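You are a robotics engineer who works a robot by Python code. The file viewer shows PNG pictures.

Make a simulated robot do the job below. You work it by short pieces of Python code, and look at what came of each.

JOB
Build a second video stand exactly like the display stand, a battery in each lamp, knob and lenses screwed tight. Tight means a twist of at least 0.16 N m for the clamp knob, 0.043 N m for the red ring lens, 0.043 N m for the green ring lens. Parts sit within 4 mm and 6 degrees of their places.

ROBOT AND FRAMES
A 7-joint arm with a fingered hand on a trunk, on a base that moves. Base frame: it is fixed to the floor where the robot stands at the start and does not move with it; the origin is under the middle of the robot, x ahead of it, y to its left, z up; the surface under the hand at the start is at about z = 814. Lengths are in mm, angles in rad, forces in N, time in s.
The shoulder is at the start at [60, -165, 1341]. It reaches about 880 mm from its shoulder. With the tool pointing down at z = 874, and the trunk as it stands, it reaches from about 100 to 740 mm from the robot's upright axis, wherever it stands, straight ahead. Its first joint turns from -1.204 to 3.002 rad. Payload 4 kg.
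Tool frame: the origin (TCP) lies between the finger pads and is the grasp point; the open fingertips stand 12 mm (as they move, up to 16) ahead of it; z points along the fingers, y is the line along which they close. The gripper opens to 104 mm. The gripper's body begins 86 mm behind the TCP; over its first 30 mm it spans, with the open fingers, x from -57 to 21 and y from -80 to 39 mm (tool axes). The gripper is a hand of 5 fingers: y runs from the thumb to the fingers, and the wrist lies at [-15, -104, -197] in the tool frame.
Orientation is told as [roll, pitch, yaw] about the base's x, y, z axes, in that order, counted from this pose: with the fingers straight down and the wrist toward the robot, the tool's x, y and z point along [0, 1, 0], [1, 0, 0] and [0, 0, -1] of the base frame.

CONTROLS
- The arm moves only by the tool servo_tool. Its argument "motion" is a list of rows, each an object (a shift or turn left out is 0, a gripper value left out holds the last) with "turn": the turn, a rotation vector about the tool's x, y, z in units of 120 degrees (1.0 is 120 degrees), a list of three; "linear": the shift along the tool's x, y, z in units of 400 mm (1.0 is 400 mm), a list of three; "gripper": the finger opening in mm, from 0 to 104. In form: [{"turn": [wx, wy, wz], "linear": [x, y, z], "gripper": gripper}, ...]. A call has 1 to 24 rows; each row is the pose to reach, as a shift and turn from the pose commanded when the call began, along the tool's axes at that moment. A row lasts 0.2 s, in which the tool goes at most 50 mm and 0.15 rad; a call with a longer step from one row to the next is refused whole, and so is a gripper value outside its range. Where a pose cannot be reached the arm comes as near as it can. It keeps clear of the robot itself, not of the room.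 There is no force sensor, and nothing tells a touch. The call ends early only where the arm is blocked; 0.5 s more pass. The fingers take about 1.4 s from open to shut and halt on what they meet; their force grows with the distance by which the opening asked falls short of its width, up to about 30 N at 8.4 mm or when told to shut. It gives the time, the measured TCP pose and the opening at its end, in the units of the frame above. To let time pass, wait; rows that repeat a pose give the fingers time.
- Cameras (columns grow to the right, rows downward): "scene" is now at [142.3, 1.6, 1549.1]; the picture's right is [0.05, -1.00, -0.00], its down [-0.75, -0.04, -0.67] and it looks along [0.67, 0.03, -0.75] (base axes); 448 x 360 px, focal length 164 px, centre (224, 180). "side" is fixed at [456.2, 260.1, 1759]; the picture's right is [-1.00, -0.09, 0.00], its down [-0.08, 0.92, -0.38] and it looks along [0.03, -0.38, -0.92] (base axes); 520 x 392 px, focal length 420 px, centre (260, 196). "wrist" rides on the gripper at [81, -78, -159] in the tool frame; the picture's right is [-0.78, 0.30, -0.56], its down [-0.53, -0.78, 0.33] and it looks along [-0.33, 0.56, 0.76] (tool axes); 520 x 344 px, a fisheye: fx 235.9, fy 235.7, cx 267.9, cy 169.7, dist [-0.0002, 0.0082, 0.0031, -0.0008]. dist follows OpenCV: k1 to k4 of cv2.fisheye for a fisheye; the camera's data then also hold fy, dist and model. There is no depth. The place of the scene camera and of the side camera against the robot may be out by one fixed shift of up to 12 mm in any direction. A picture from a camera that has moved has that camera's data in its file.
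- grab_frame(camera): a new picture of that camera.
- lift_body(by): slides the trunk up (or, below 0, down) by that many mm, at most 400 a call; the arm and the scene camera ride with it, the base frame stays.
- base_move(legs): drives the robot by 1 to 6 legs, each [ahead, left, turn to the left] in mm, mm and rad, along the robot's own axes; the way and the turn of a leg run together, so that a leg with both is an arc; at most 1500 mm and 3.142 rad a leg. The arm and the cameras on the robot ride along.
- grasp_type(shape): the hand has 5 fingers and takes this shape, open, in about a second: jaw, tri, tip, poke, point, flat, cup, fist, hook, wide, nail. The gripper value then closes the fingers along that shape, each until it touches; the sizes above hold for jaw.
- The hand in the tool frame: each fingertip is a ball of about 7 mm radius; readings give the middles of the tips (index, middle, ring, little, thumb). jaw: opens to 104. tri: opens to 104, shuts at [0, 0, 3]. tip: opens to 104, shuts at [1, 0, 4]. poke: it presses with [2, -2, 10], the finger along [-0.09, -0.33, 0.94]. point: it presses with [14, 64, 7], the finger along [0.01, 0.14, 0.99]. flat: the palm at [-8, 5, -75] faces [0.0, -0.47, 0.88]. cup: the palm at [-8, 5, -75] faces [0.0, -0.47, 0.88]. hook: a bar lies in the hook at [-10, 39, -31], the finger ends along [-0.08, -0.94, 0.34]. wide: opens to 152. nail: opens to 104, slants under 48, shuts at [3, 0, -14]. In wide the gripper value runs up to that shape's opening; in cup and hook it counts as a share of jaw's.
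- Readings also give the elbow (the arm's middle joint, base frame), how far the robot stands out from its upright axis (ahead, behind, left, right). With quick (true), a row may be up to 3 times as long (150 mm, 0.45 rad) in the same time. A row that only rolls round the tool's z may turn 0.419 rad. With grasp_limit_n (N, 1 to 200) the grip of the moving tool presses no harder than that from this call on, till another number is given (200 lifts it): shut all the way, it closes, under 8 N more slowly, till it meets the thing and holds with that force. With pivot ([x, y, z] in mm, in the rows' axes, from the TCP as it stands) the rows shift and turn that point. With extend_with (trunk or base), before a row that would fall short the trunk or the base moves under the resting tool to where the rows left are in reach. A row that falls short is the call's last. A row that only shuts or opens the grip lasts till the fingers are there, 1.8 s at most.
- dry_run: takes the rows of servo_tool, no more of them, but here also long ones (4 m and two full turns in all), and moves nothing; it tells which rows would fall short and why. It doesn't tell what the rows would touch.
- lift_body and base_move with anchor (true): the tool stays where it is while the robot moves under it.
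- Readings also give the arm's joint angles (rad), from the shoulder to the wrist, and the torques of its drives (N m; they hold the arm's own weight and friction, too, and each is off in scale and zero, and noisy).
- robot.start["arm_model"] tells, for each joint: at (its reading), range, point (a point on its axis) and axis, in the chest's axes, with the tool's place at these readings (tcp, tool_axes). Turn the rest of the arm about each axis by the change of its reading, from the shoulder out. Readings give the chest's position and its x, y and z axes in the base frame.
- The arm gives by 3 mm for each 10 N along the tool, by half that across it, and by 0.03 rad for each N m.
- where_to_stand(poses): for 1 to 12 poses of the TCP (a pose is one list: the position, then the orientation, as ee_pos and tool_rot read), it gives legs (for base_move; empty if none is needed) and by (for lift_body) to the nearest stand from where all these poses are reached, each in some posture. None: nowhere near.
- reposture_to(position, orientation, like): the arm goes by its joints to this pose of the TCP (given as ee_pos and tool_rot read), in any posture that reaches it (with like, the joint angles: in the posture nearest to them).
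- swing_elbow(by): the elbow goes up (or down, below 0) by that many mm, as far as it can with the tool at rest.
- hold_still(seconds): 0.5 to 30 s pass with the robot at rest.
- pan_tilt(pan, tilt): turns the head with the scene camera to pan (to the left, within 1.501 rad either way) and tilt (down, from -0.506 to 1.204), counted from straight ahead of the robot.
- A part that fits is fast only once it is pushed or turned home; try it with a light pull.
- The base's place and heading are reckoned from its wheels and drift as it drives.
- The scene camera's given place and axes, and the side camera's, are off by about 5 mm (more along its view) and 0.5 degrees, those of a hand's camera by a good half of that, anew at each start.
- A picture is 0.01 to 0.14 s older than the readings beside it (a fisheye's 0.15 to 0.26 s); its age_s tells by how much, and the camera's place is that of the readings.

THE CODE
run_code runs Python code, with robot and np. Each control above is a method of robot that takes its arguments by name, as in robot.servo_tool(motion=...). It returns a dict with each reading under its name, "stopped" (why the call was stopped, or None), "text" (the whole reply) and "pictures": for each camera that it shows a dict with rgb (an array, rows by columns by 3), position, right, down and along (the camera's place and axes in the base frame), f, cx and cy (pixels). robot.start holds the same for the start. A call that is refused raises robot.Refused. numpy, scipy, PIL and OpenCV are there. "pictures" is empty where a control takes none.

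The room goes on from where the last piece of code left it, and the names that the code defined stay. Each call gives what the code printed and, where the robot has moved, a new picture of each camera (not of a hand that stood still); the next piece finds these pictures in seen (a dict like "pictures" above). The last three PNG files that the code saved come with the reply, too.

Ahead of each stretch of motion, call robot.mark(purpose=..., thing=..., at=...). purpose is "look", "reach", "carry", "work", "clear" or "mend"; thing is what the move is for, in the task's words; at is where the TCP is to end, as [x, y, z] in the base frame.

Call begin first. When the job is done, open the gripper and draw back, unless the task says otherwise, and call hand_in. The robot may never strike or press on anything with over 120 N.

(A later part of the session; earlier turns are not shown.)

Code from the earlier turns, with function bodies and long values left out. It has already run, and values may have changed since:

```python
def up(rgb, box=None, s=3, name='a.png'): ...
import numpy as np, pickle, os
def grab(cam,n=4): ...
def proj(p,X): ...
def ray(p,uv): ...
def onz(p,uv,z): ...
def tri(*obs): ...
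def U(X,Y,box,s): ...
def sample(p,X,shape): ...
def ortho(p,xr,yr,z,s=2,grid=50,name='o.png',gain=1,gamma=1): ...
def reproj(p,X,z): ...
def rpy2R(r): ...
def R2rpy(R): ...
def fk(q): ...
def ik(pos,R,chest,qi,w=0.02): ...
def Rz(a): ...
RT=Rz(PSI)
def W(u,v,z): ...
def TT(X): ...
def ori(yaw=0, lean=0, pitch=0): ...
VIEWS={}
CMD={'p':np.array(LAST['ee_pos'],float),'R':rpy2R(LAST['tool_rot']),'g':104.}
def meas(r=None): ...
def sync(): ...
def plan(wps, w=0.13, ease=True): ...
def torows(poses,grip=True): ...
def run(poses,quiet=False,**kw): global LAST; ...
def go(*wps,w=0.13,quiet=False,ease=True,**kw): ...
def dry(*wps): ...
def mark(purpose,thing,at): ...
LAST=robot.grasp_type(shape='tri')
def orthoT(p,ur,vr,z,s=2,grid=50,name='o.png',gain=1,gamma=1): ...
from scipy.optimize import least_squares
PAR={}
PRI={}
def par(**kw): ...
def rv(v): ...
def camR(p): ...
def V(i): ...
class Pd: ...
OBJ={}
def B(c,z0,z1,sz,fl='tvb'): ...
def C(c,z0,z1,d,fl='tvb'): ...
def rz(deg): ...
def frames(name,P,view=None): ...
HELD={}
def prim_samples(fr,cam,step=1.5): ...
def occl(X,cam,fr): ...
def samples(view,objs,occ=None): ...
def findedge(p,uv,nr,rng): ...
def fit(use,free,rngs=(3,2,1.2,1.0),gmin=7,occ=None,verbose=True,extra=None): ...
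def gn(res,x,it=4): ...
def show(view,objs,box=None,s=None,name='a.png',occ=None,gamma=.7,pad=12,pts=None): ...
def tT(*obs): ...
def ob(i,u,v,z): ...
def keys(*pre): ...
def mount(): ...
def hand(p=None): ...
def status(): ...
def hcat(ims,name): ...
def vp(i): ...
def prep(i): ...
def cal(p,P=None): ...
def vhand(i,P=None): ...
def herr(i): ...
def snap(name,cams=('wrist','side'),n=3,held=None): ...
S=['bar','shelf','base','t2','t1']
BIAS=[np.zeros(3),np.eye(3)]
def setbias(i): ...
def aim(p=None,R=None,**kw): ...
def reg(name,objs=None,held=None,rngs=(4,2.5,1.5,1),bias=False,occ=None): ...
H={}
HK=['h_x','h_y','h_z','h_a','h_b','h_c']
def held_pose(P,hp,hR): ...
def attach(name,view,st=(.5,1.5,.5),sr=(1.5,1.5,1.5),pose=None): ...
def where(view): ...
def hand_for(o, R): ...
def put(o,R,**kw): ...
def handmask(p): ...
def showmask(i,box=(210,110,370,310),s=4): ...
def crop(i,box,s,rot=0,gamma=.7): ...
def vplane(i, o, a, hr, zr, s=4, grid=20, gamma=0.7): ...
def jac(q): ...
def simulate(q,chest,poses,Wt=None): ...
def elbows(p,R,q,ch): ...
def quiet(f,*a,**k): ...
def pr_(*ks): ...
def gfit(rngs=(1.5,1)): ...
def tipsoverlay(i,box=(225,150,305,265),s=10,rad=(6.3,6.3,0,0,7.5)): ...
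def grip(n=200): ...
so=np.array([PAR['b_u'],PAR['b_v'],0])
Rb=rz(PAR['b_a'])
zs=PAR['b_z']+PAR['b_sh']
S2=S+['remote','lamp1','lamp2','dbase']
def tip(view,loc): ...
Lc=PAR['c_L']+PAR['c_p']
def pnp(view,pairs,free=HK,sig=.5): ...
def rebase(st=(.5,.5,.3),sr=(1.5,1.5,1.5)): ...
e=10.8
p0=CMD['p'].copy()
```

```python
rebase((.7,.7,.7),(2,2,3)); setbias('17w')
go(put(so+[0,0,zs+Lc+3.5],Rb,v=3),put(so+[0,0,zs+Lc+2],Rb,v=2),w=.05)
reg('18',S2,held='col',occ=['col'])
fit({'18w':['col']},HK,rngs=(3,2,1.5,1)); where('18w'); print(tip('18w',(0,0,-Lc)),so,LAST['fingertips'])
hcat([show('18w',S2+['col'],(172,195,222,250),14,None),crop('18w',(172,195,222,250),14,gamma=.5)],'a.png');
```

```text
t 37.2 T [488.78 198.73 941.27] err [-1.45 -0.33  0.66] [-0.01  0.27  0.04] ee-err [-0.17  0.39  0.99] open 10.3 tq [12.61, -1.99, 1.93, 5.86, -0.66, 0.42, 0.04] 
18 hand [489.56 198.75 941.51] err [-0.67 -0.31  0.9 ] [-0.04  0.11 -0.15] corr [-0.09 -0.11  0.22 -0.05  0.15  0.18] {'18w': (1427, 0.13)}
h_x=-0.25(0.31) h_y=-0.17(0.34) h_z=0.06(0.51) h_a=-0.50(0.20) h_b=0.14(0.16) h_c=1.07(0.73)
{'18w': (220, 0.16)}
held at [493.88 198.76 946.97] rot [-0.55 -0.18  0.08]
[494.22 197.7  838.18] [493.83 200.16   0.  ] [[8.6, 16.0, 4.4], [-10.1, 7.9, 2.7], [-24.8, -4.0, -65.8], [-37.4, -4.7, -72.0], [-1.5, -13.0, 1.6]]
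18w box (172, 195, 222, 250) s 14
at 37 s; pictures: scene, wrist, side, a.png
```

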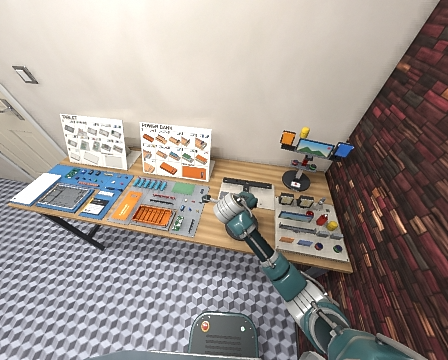

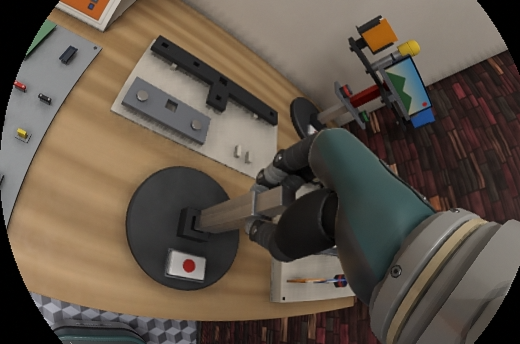

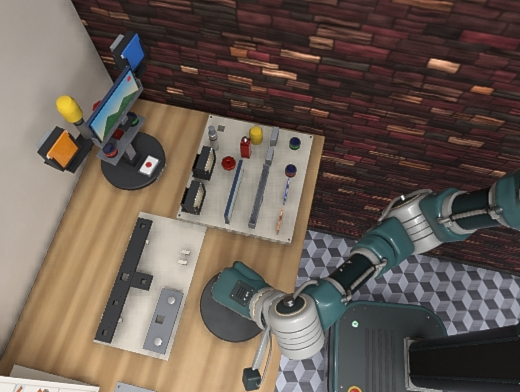

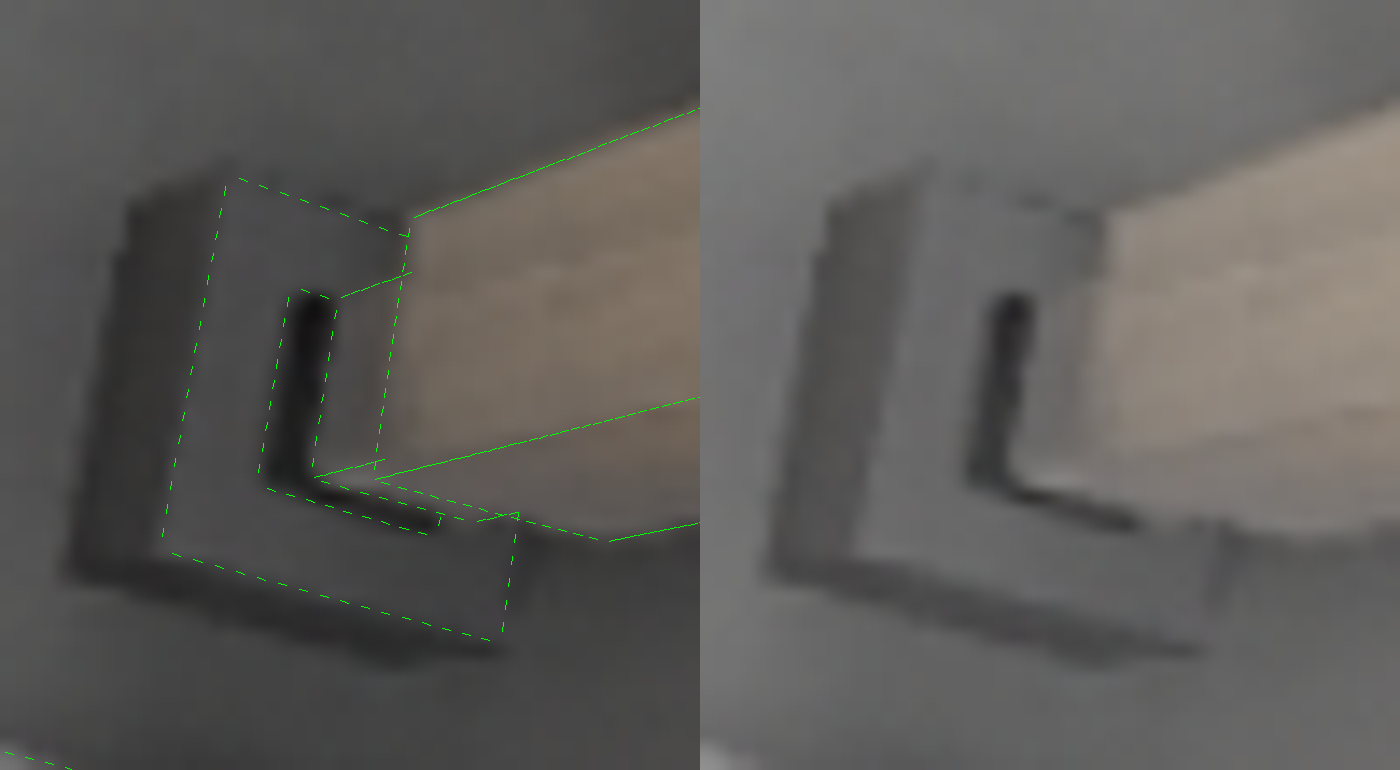

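```python
def nudge(du=0,dv=0,dz=0,v=3,**kw): return go(dict(p=CMD['p']+W(du,dv,dz),v=v),**kw)
nudge(-.3,2.0,-1.7)
reg('19',S2,held='col',occ=['col'])
fit({'19w':['col']},HK,rngs=(2,1.5,1)); where('19w'); print(tip('19w',(0,0,-Lc)),so)
hcat([show('19w',S2+['col'],(172,195,222,250),14,None),crop('19w',(172,195,222,250),14,gamma=.5)],'a.png');
```

```text
t 37.7 T [489.67 201.5  939.74] err [-0.26  0.44  0.83] [ 0.04  0.28 -0.11] ee-err [-0.62  0.92  0.79] open 10.3 tq [11.65, -1.81, 1.67, 5.64, -0.82, 0.45, 0.11] 
19 hand [489.93 200.53 940.45] err [ 0.   -0.53  1.55] [ 0.02  0.19 -0.09] corr [ 1.16 -0.    0.43  0.04  0.09 -0.05] {'19w': (1418, 0.15)}
h_x=-0.89(0.31) h_y=-0.10(0.37) h_z=-0.32(0.51) h_a=0.16(0.22) h_b=0.79(0.17) h_c=3.46(0.84)
{'19w': (213, 0.23)}
held at [494.13 199.98 946.4 ] rot [0.16 0.55 2.52]
[493.08 200.27 837.6 ] [493.83 200.16   0.  ]
19w box (172, 195, 222, 250) s 14
at 38 s; pictures: scene, wrist, side, a.png
```

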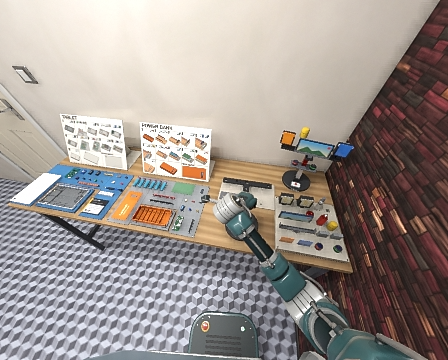

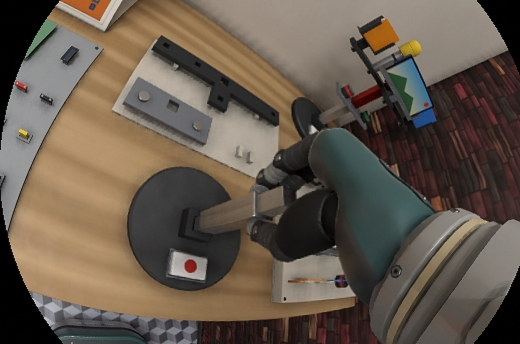

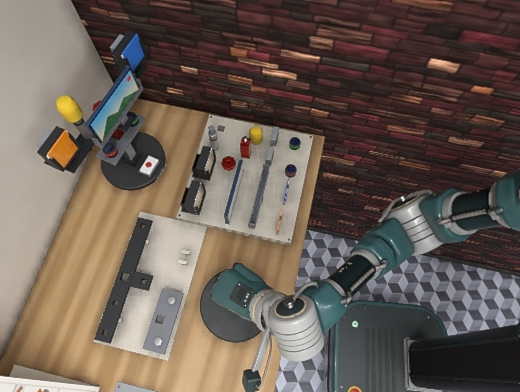

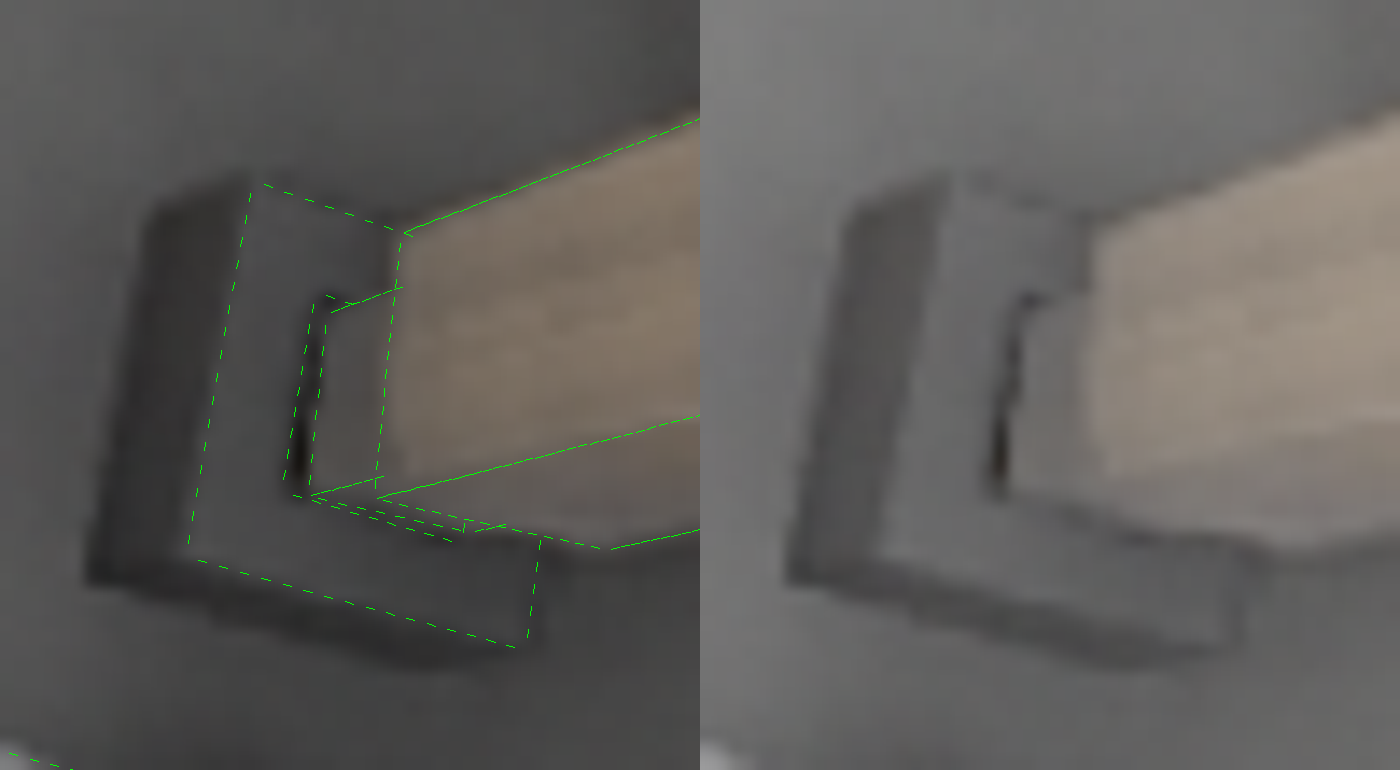

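```python
def adjust(view,du=0,dv=0,dz=0,rot=(0,0,0),about=(0,0,0),**kw):
    # pose command: shift (table axes) and turn (deg, table axes) about a point of the held part
    c=RT@tip(view,about)-(vhand(view)[0]-VIEWS[view]['cmd']['p']); Q=rv(RT@np.radians(rot))
    return dict(p=c+Q@(CMD['p']-c)+W(du,dv,dz),R=Q@CMD['R'],**kw)
a=adjust('19w',.8,-.1,-.8,(0,0,-2.2),(0,0,-Lc),v=2)
go(a,dict(p=a['p']+[0,0,-4.2],v=2),w=.05)
reg('20',S2,held='col',occ=['col'])
fit({'20w':['col']},HK,rngs=(2,1.5,1)); where('20w'); print(tip('20w',(0,0,-Lc)),so)
hcat([show('20w',S2+['col'],(172,195,222,250),14,None),crop('20w',(172,195,222,250),14,gamma=.5)],'a.png');
```

```text
t 38.8 T [489.23 201.94 937.13] err [-1.51  0.86  3.22] [0.2  0.05 0.11] ee-err [-1.89  1.34  2.89] open 10.6 tq [9.78, -1.85, 1.23, 4.02, 0.09, 0.28, 0.03] 
20 hand [489.57 201.62 937.03] err [-1.17  0.54  3.12] [0.22 0.08 0.1 ] corr [ 0.45 -0.31  0.55  0.02  0.03  0.03] {'20w': (1426, 0.14)}
h_x=-1.05(0.32) h_y=-0.12(0.36) h_z=-0.45(0.51) h_a=0.06(0.29) h_b=0.30(0.18) h_c=4.32(0.81)
{'20w': (200, 0.21)}
held at [493.66 200.79 943.13] rot [ 0.25 -0.05  1.37]
[493.75 201.28 834.33] [493.83 200.16   0.  ]
20w box (172, 195, 222, 250) s 14
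at 39 s; pictures: scene, wrist, side, a.png
```

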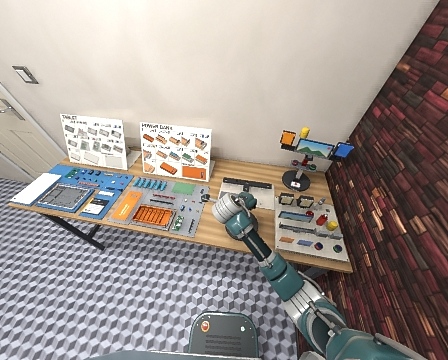

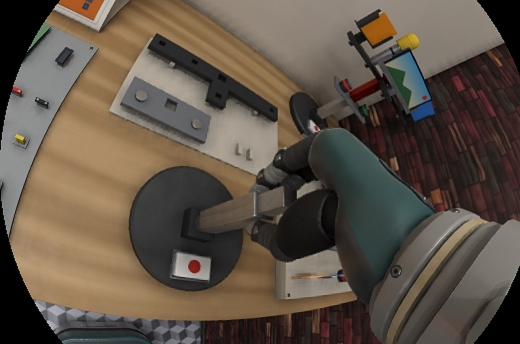

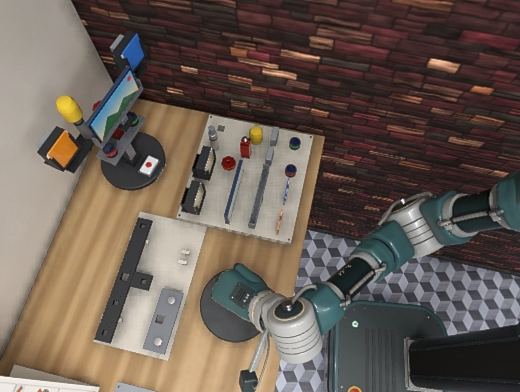

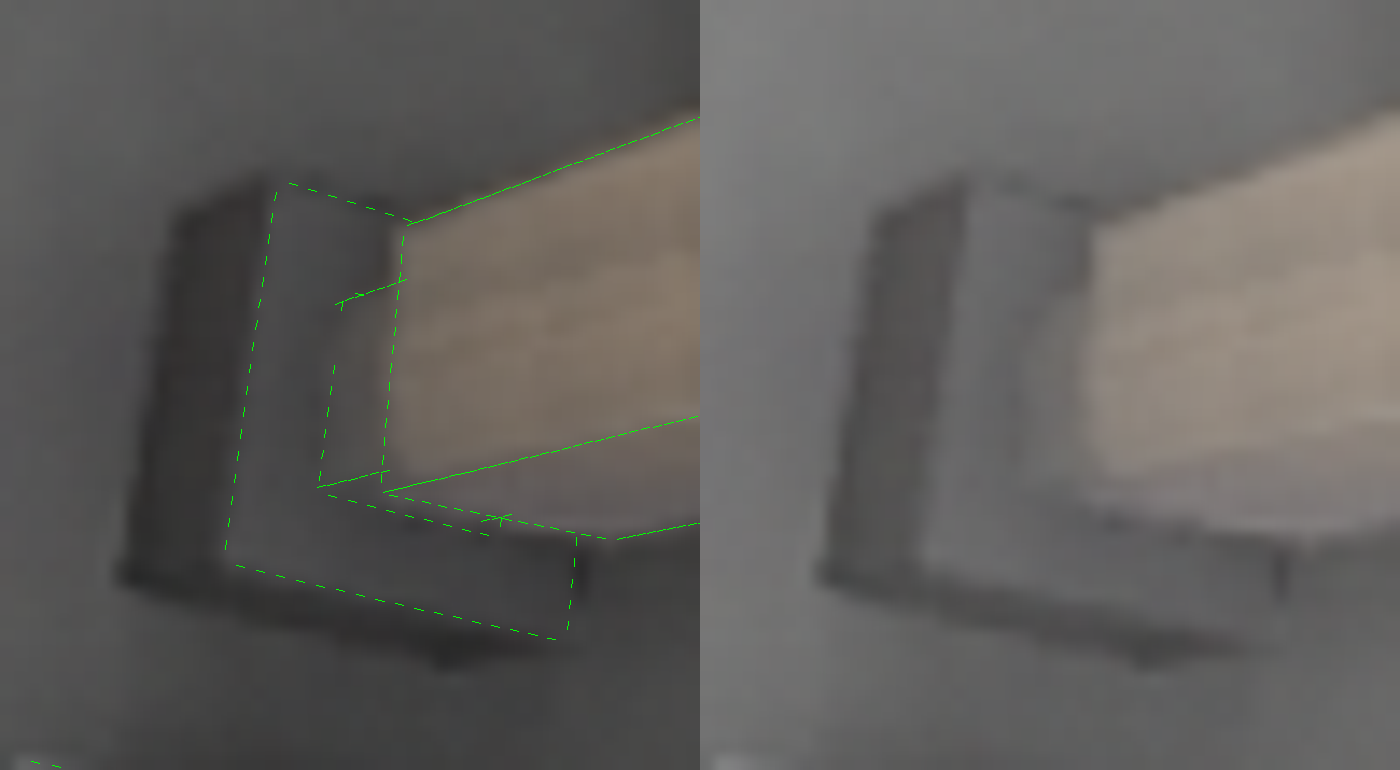

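```python
a=adjust('20w',.5,-1.3,2.2,(0,0,-1.2),(0,0,-Lc),v=2)
go(dict(p=CMD['p']+[0,0,2.0],v=2),a,w=.05)
reg('21',S2,held='col',occ=['col'])
fit({'21w':['col']},HK,rngs=(2,1.5,1)); where('21w'); print(tip('21w',(0,0,-Lc)),so)
hcat([show('21w',S2+['col'],(172,195,222,250),14,None),crop('21w',(172,195,222,250),14,gamma=.5)],'a.png');
```

```text
t 39.6 T [489.61 200.2  937.86] err [-1.64  0.33  1.76] [ 0.09 -0.04 -0.1 ] ee-err [-0.99  1.13  2.49] open 10.5 tq [10.74, -1.4, 1.5, 5.73, -0.38, 0.36, 0.09] 
21 hand [490.03 200.43 937.52] err [-1.22  0.56  1.41] [-0.04  0.06  0.18] corr [-0.5   0.7   0.5   0.2  -0.02 -0.28] {'21w': (1447, 0.14)}
h_x=-1.02(0.31) h_y=-0.34(0.35) h_z=-0.42(0.50) h_a=0.72(0.33) h_b=0.46(0.19) h_c=3.53(0.91)
{'21w': (213, 0.27)}
held at [493.91 199.64 943.57] rot [ 0.66  0.07 -0.53]
[493.78 200.89 834.78] [493.83 200.16   0.  ]
21w box (172, 195, 222, 250) s 14
at 40 s; pictures: scene, wrist, side, a.png
```

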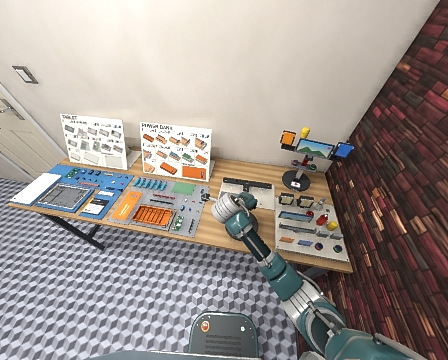

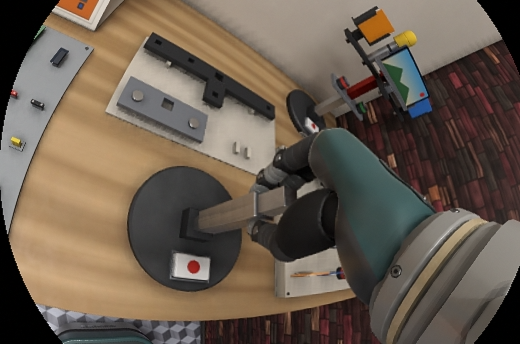

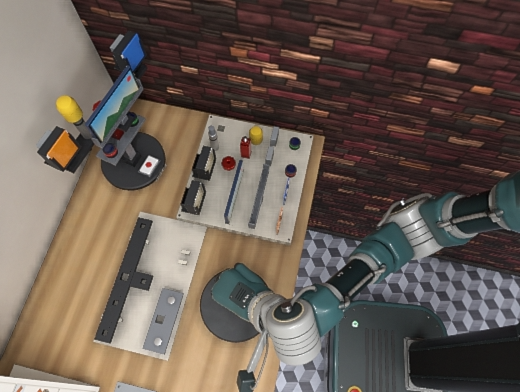

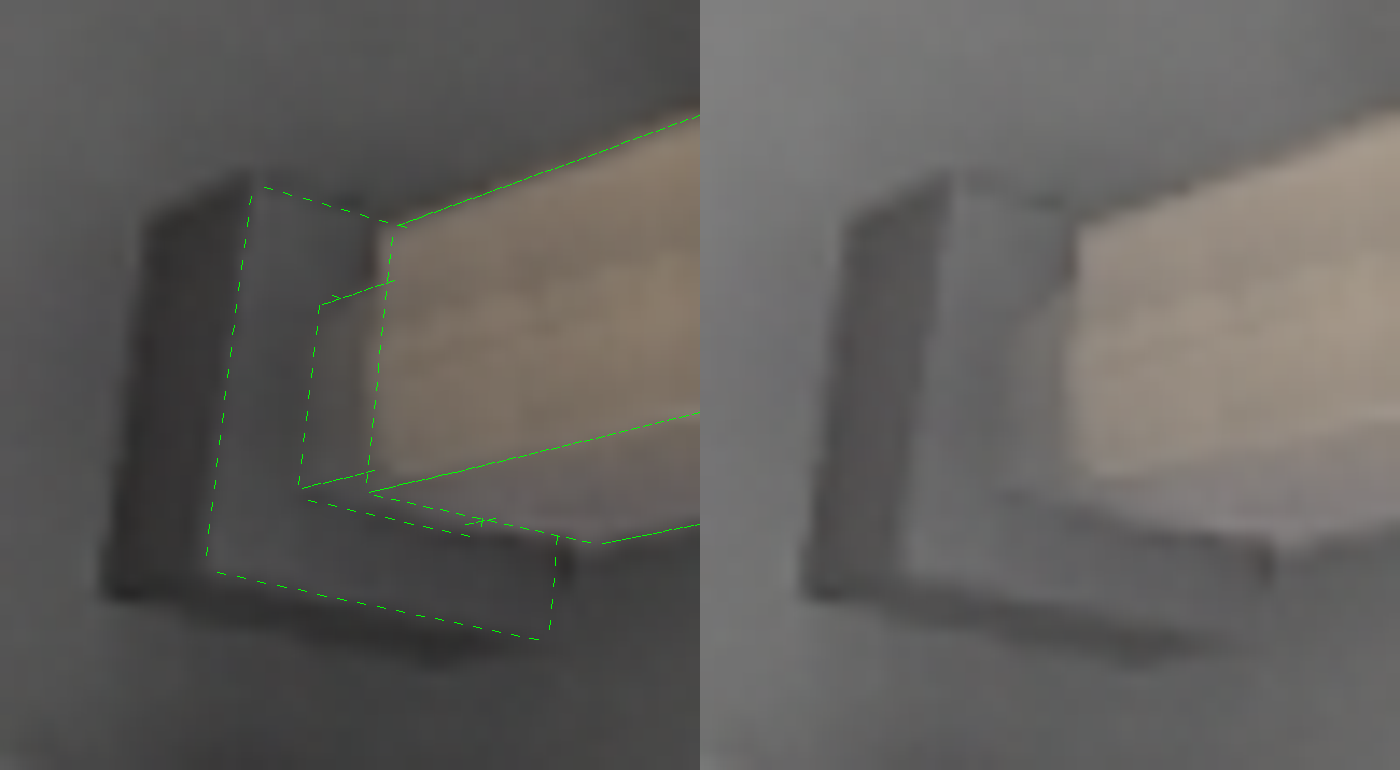

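```python
p0=CMD['p'].copy()
go(dict(p=p0+[0,0,2.2],v=2),dict(p=p0+W(.9,-.6,2.2),v=2),dict(p=p0+W(.9,-.6,1.2),v=1))
reg('22',S2,held='col',occ=['col'])
fit({'22w':['col']},HK,rngs=(2,1.5,1)); where('22w'); print(tip('22w',(0,0,-Lc)),so,TT(V('22w')['position']))
hcat([show('22w',S2+['col'],(172,195,222,250),14,None),crop('22w',(172,195,222,250),14,gamma=.5)],'a.png');
```

```text
t 40.5 T [488.86 200.24 938.08] err [-3.3   0.98  0.77] [ 0.06  0.11 -0.01] ee-err [-1.85  1.43  0.59] open 10.6 tq [12.35, -1.41, 1.47, 5.66, -0.64, 0.46, 0.12] 
22 hand [490.28 200.04 938.4 ] err [-1.87  0.77  1.09] [ 0.06  0.03 -0.06] corr [ 0.53 -0.53  0.31  0.03  0.02  0.05] {'22w': (1476, 0.14)}
h_x=-0.84(0.31) h_y=0.07(0.32) h_z=-0.41(0.51) h_a=0.22(0.22) h_b=1.23(0.15) h_c=4.74(0.72)
{'22w': (220, 0.17)}
held at [494.59 199.25 944.45] rot [0.29 0.82 0.44]
[493.03 199.79 835.66] [493.83 200.16   0.  ] [ 435.29  327.68 1078.1 ]
22w box (172, 195, 222, 250) s 14
at 41 s; pictures: scene, wrist, side, a.png
```

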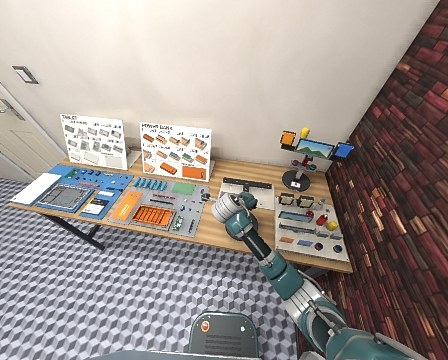

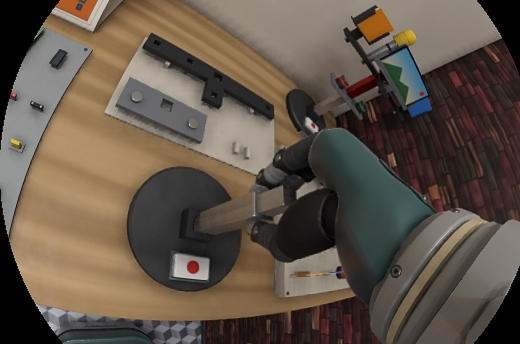

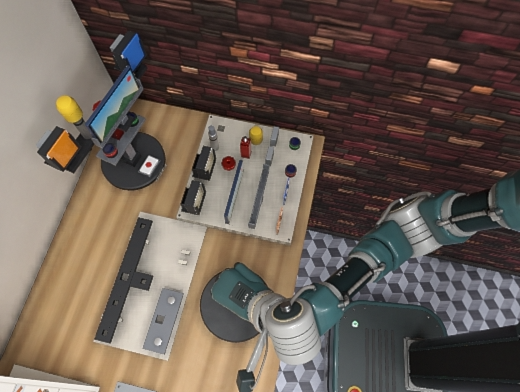

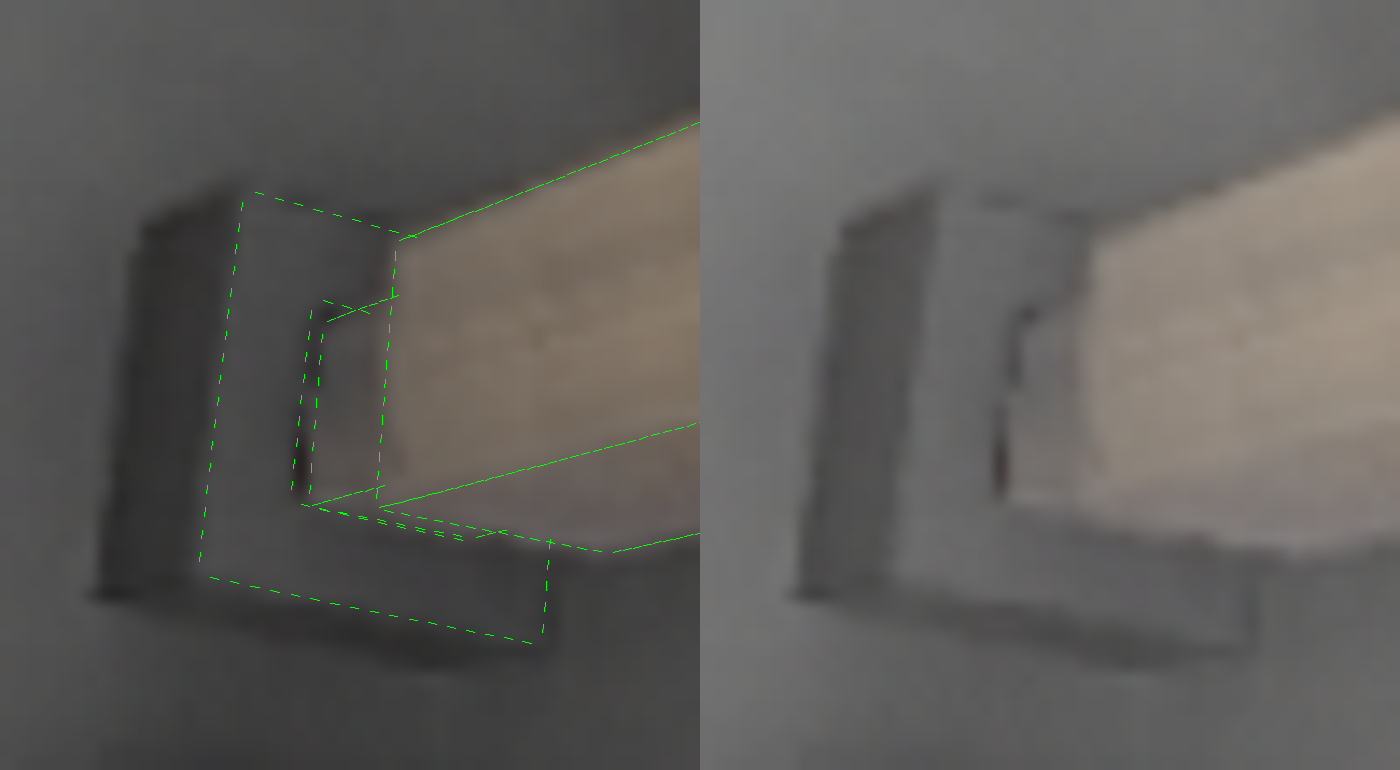

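```python
a=adjust('22w',0,-.5,0,(0,-.8,-1.0),(0,0,-10),v=2)
go(a,dict(p=a['p']+[0,0,-.5],v=2),w=.05)
reg('23',S2,held='col',occ=['col'])
fit({'23w':['col']},HK,rngs=(2,1.5,1)); where('23w'); print(tip('23w',(0,0,-Lc)),so)
hcat([show('23w',S2+['col'],(172,195,222,250),14,None),crop('23w',(172,195,222,250),14,gamma=.5)],'a.png');
```

```text
t 41.0 T [488.46 199.58 937.02] err [-3.65  0.74  0.27] [ 0.24  0.43 -0.13] ee-err [-1.95 -0.08 -0.65] open 10.6 tq [11.95, -2.1, 1.89, 5.77, -0.79, 0.33, 0.1] 
23 hand [490.7  200.08 936.95] err [-1.41  1.24  0.2 ] [0.22 0.47 0.48] corr [-0.06 -0.3  -0.44  0.42 -0.16 -0.41] {'23w': (1479, 0.17)}
h_x=-0.83(0.31) h_y=0.09(0.32) h_z=-0.41(0.50) h_a=0.11(0.26) h_b=1.20(0.15) h_c=4.72(0.70)
{'23w': (223, 0.17)}
held at [494.99 199.25 943.02] rot [ 0.33  0.44 -0.04]
[494.16 199.88 834.22] [493.83 200.16   0.  ]
23w box (172, 195, 222, 250) s 14
at 41 s; pictures: scene, wrist, side, a.png
```

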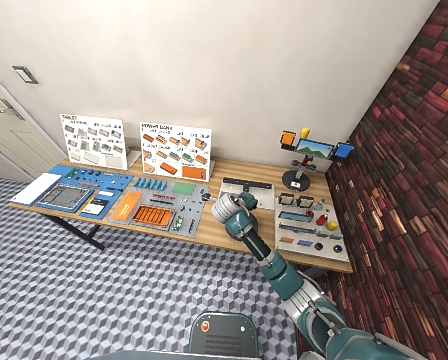

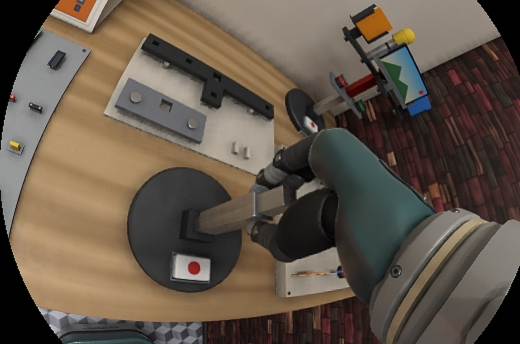

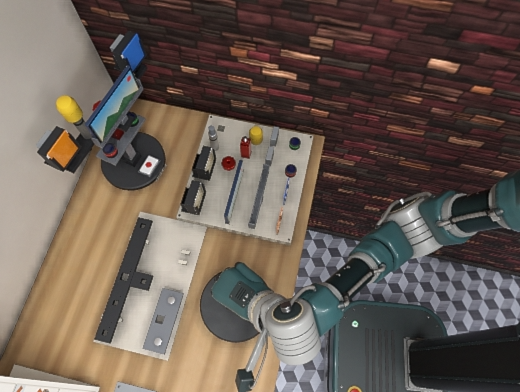

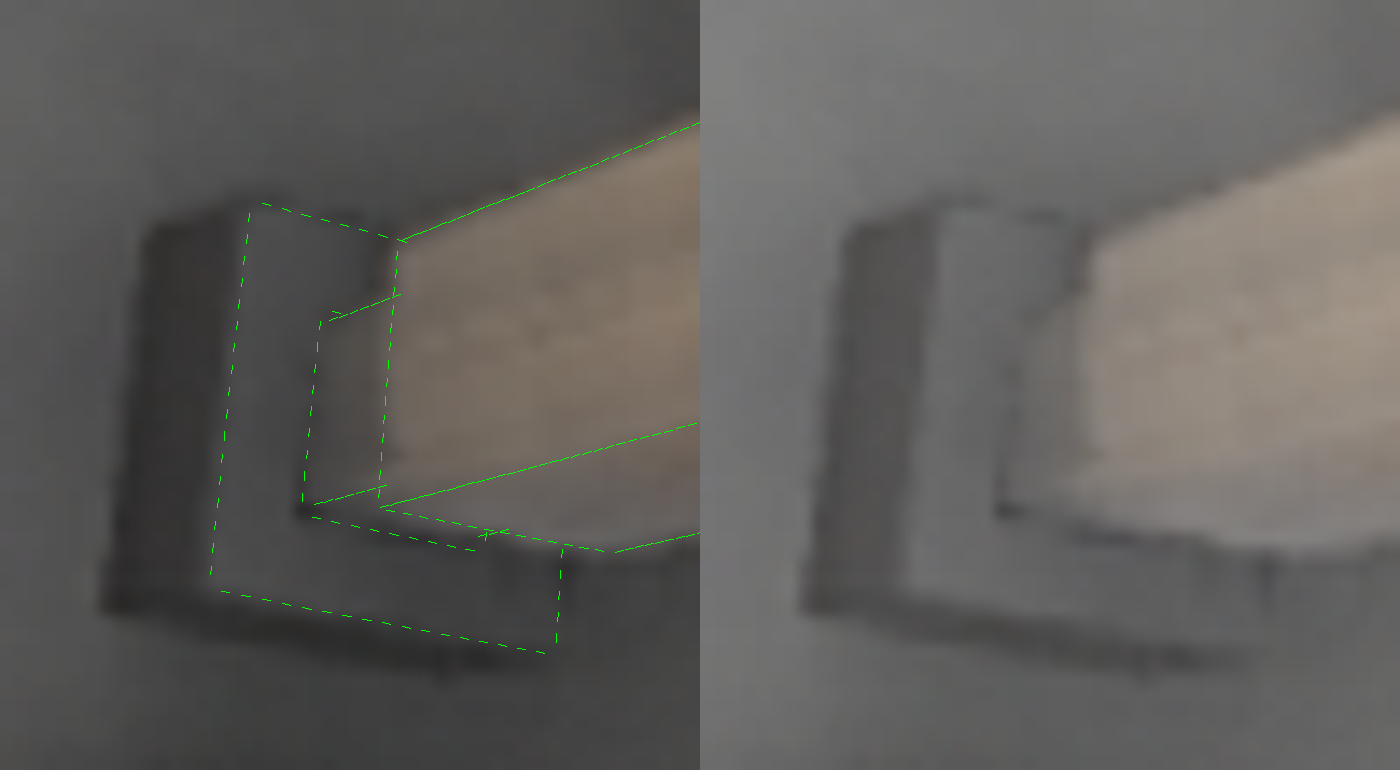

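```python
mark('work','grey column',hand_for(so+[0,0,zs+91.5],Rb)[0])
nudge(0,-.3,-6,v=2.5)
reg('24',S2,held='col',occ=['col'])
fit({'24w':['col']},HK,rngs=(2,1.5,1)); where('24w'); print(tip('24w',(0,0,-Lc)),so)
hcat([show('24w',S2+['col'],(172,195,222,250),14,None),crop('24w',(172,195,222,250),14,gamma=.5)],'a.png');
```

```text
t 42.0 T [490.81 200.38 929.82] err [-1.3   1.84 -0.93] [0.24 0.42 0.01] ee-err [0.33 0.53 1.05] open 10.6 tq [11.79, -1.55, 1.6, 5.82, -0.78, 0.47, 0.11] 
24 hand [491.75 199.39 932.53] err [-0.36  0.85  1.78] [ 0.17  0.38 -0.05] corr [ 1.2  -0.44 -0.85  0.08  0.06  0.03] {'24w': (1487, 0.15)}
h_x=-0.70(0.32) h_y=-0.09(0.36) h_z=-0.24(0.51) h_a=-0.12(0.24) h_b=1.36(0.20) h_c=4.03(0.91)
{'24w': (223, 0.26)}
held at [495.91 198.67 938.4 ] rot [ 0.07  0.52 -1.26]
[494.93 198.82 829.61] [493.83 200.16   0.  ]
24w box (172, 195, 222, 250) s 14
at 42 s; pictures: scene, wrist, side, a.png
```

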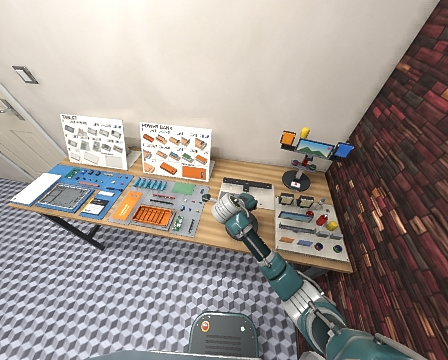

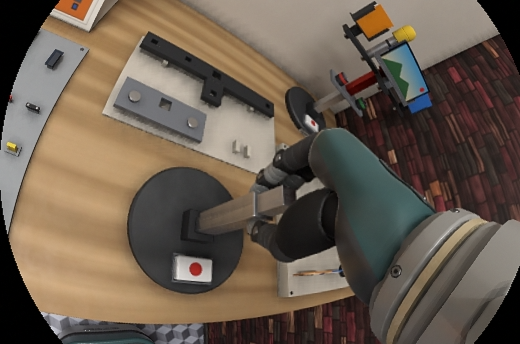

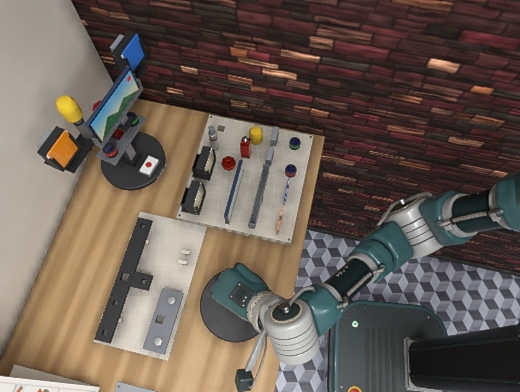

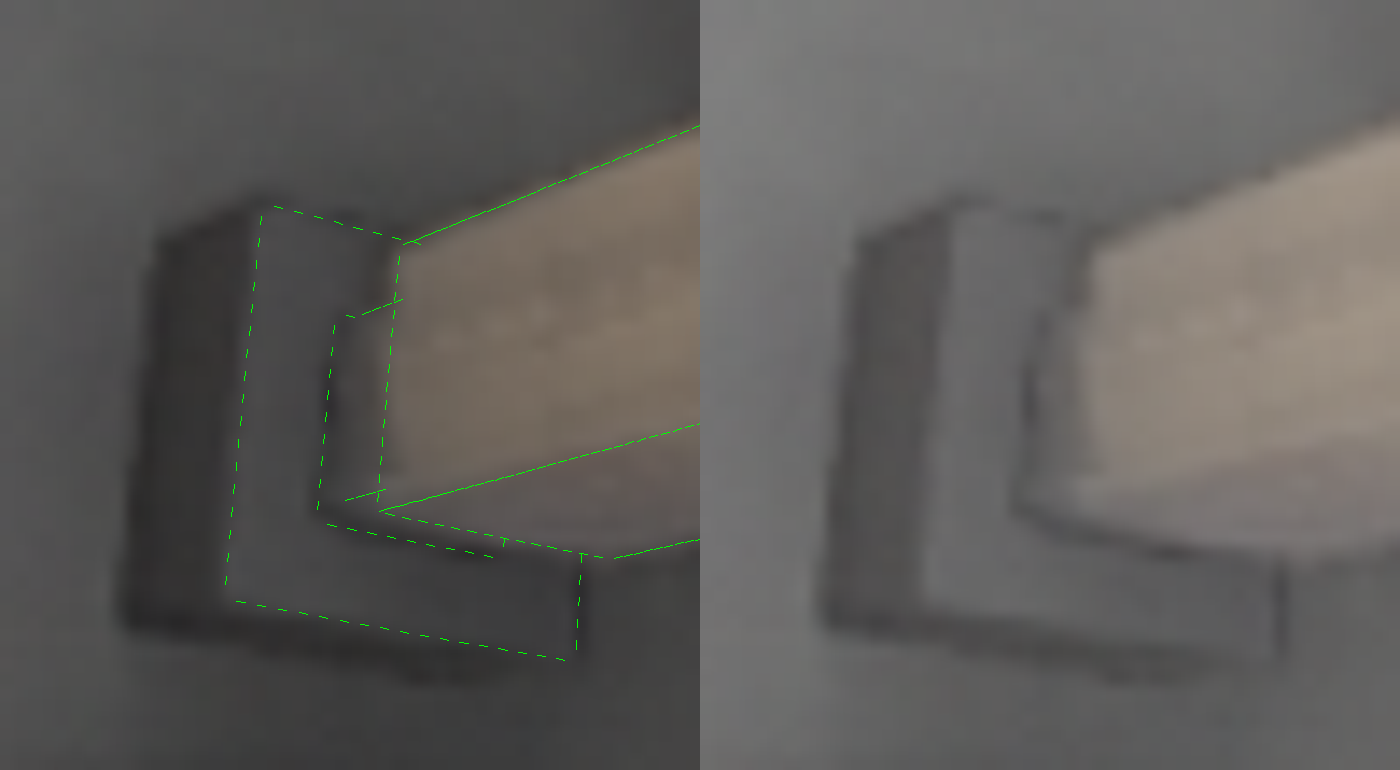

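```python
p0=CMD['p'].copy()
go(dict(p=p0+W(-1.2,.8,-7),v=3),dict(p=p0+W(-1.4,.8,-16),v=3))
reg('25',S2,held='col',occ=['col'])
fit({'25w':['col']},HK,rngs=(2,1.5,1)); where('25w'); print(tip('25w',(0,0,-91.5)),so,zs)
hcat([show('25w',S2+['col'],(170,150,320,260),8,None)],'a.png');
```

```text
t 43.4 T [489.81 198.39 918.85] err [-0.9  -0.96  4.1 ] [ 0.24  0.06 -0.2 ] ee-err [0.56 0.18 5.45] open 11.4 tq [8.72, -2.28, 0.4, 3.62, 0.41, 0.39, 0.09] 
25 hand [490.33 199.82 919.48] err [-0.38  0.48  4.73] [ 0.27  0.17 -0.08] corr [-0.46 -0.05 -0.61  0.   -0.06 -0.1 ] {'25w': (1494, 0.14)}
h_x=-0.51(0.32) h_y=-0.07(0.30) h_z=-0.23(0.52) h_a=-0.09(0.21) h_b=1.37(0.17) h_c=4.61(0.69)
{'25w': (187, 0.27)}
held at [494.55 199.26 925.34] rot [ 0.2   0.32 -0.71]
[494.04 199.57 833.84] [493.83 200.16   0.  ] 835.3460512157982
25w box (170, 150, 320, 260) s 8
at 43 s; pictures: scene, wrist, side, a.png
```

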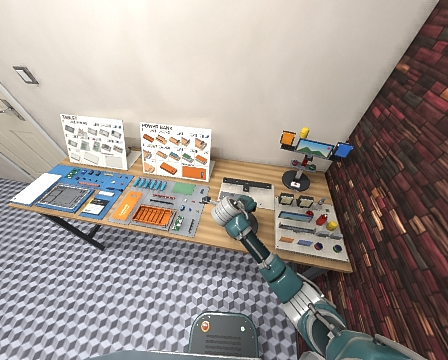

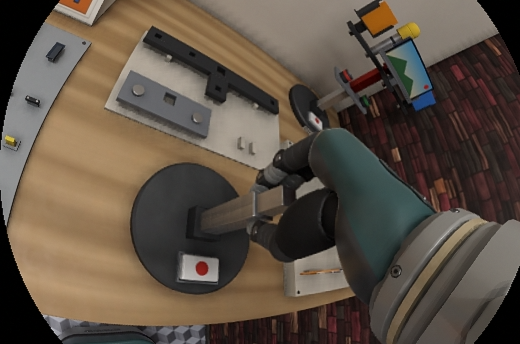

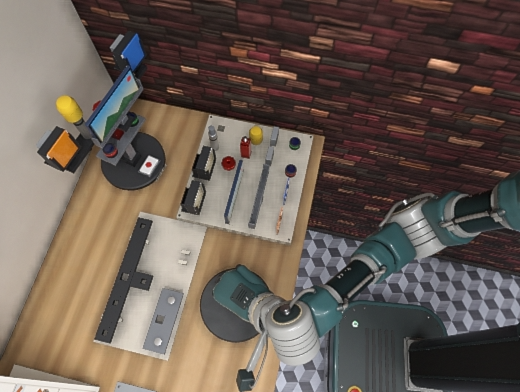

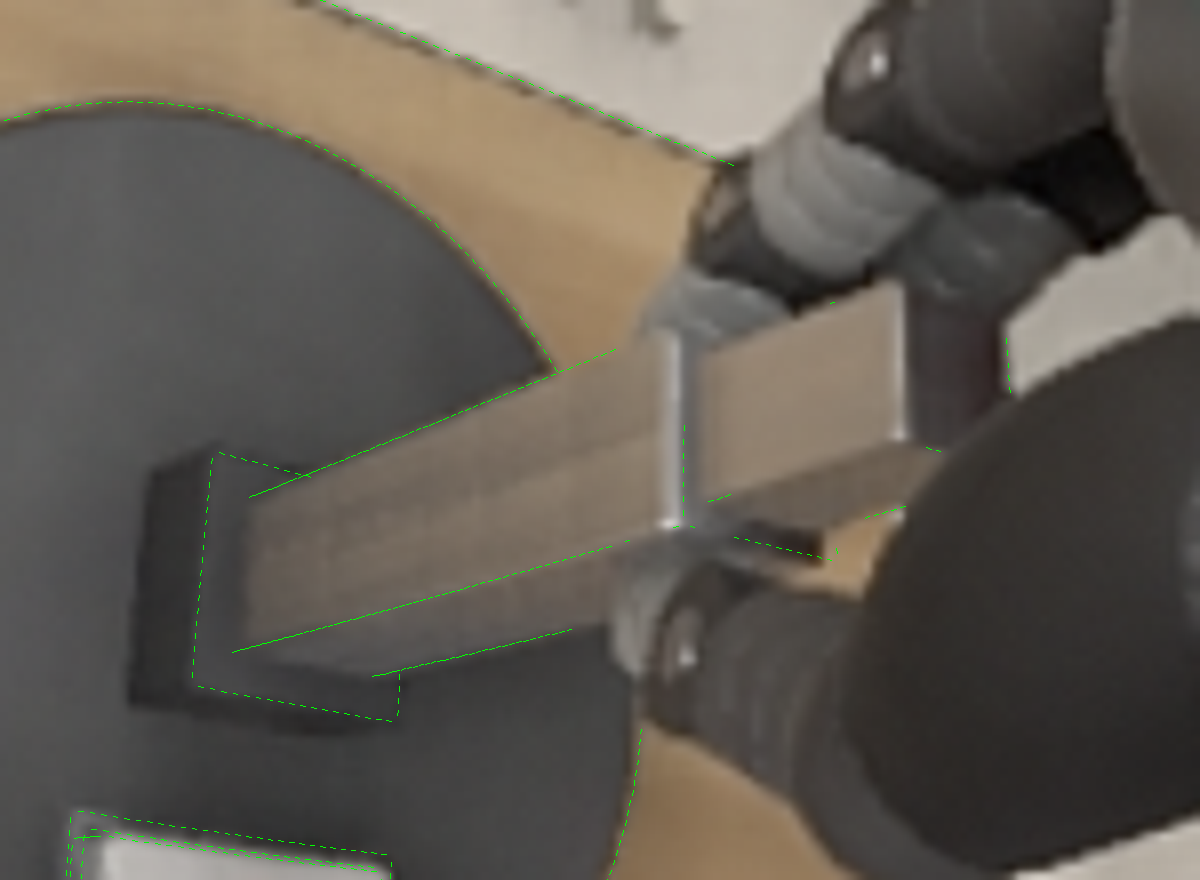

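```python
nudge(0,0,-3.5,v=2)
reg('26',S2,held='col',occ=['col'])
nudge(0,0,3.5+3.5+3.0,v=3)
reg('27',S2,held='col',occ=['col'])
for i in('26w','27w'): quiet(fit,{i:['col']},HK,rngs=(2,1.5,1)); where(i)
hcat([crop('26w',(172,195,232,255),11,gamma=.5),crop('27w',(172,195,232,255),11,gamma=.5)],'a.png');
```

```text
t 44.1 T [490.74 199.41 918.53] err [0.03 0.07 7.28] [ 0.31 -0.08 -0.24] ee-err [0.64 0.29 8.55] open 11.3 tq [6.36, -2.38, -0.35, 2.08, 1.1, 0.53, 0.16] 
26 hand [490.69 199.33 918.56] err [-0.02 -0.01  7.32] [ 0.32  0.03 -0.23] corr [-0.19  0.36  0.39 -0.06 -0.02 -0.02] {'26w': (1485, 0.13)}
t 45.2 T [488.94 199.71 920.05] err [-1.77  0.37 -1.2 ] [ 0.27  0.56 -0.01] ee-err [-0.52  0.64 -0.95] open 10.9 tq [12.0, -2.78, 0.76, 7.46, -0.72, 0.28, 0.06] 
27 hand [490.29 199.32 919.58] err [-0.42 -0.03 -1.67] [ 0.21  0.44 -0.12] corr [-0.26 -0.24  1.01  0.01  0.05  0.14] {'27w': (1493, 0.14)}
held at [494.96 198.3  924.8 ] rot [ 0.59  0.33 -1.2 ]
held at [494.58 198.81 925.22] rot [ 0.35  0.24 -0.79]
at 45 s; pictures: scene, wrist, side, a.png
```

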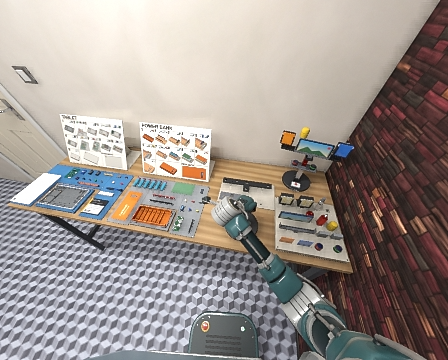

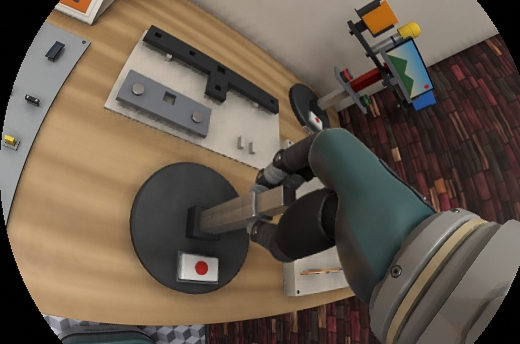

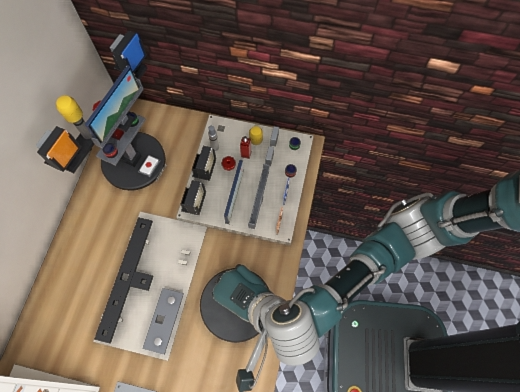

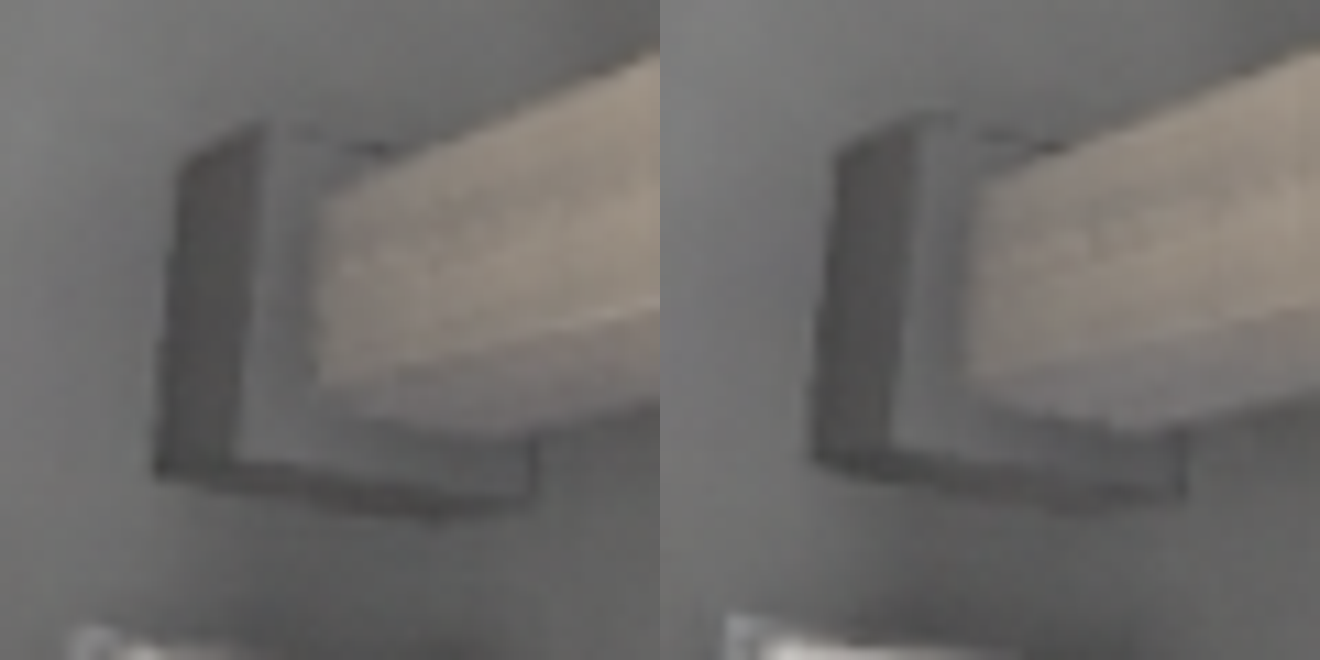

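```python
def release(g,dz=0,du=0,dv=0):
    p=CMD['p']+W(du,dv,dz); CMD['g']=float(LAST['opening']); run([(p,CMD['R'],g)],quiet=True)
p0=CMD['p'].copy()
mark('clear','grey column',p0+[0,0,60])
release(48,-2.5)
HELD.clear()
par(c_u=(PAR['b_u'],.5),c_v=(PAR['b_v'],.5),c_z=(925.5,1),c_a=(PAR['b_a'],.5))
OBJ['col']=lambda P:((P.c_u,P.c_v,P.c_z),rz(P.c_a),[B((0,0),P.b_z+P.b_sh-P.c_z,0,(P.c_S,)*2,'tvb'),B((0,0),0,P.c_h,(P.c_s,)*2,'tv')])
Rs=ori(PAR['sh_a']); gs=RT@(np.array([PAR['sh_u'],PAR['sh_v'],PAR['sh_z']])+rz(PAR['sh_a'])@[-8+1,0,0.3])
BIAS[0]=W(-1.8,0,0); BIAS[1]=rv(RT@np.radians([.1,.25,0]))
mark('reach','shelf',gs)
go(dict(p=p0+W(-2,14,62),g=56,b=20),aim(gs+W(-50,-10,160),Rs,b=60,g=66),aim(gs+[0,0,60],Rs))
S3=S+['remote','lamp1','lamp2','dbase','col']
reg('28',S3,bias=True)
fit({'28w':['shelf']},['sh_u','sh_v','sh_a'],rngs=(2,1))
show('28w',S3,(0,0,400,344),3,'a.png');
```

```text
t 48.3 T [637.51 271.32 881.99] err [-2.03  1.49 -0.29] [-0.12  0.25  0.  ] ee-err [-1.46  2.28 -0.19] open 63.4 tq [17.74, -1.35, 2.46, 6.11, -0.45, 0.64, 0.13] 
28 hand [637.9  271.2  882.51] err [-1.64  1.36  0.22] [-0.15  0.27  0.03] corr [ 0.58  0.04 -0.11  0.02  0.04 -0.06] {'28w': (749, 0.1)}
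sh_u=644.70(0.09) sh_v=269.83(0.12) sh_a=-1.03(0.16)
{'28w': (244, 0.12)}
28w box (0, 0, 400, 344) s 3
at 48 s; pictures: scene, wrist, side, a.png
```

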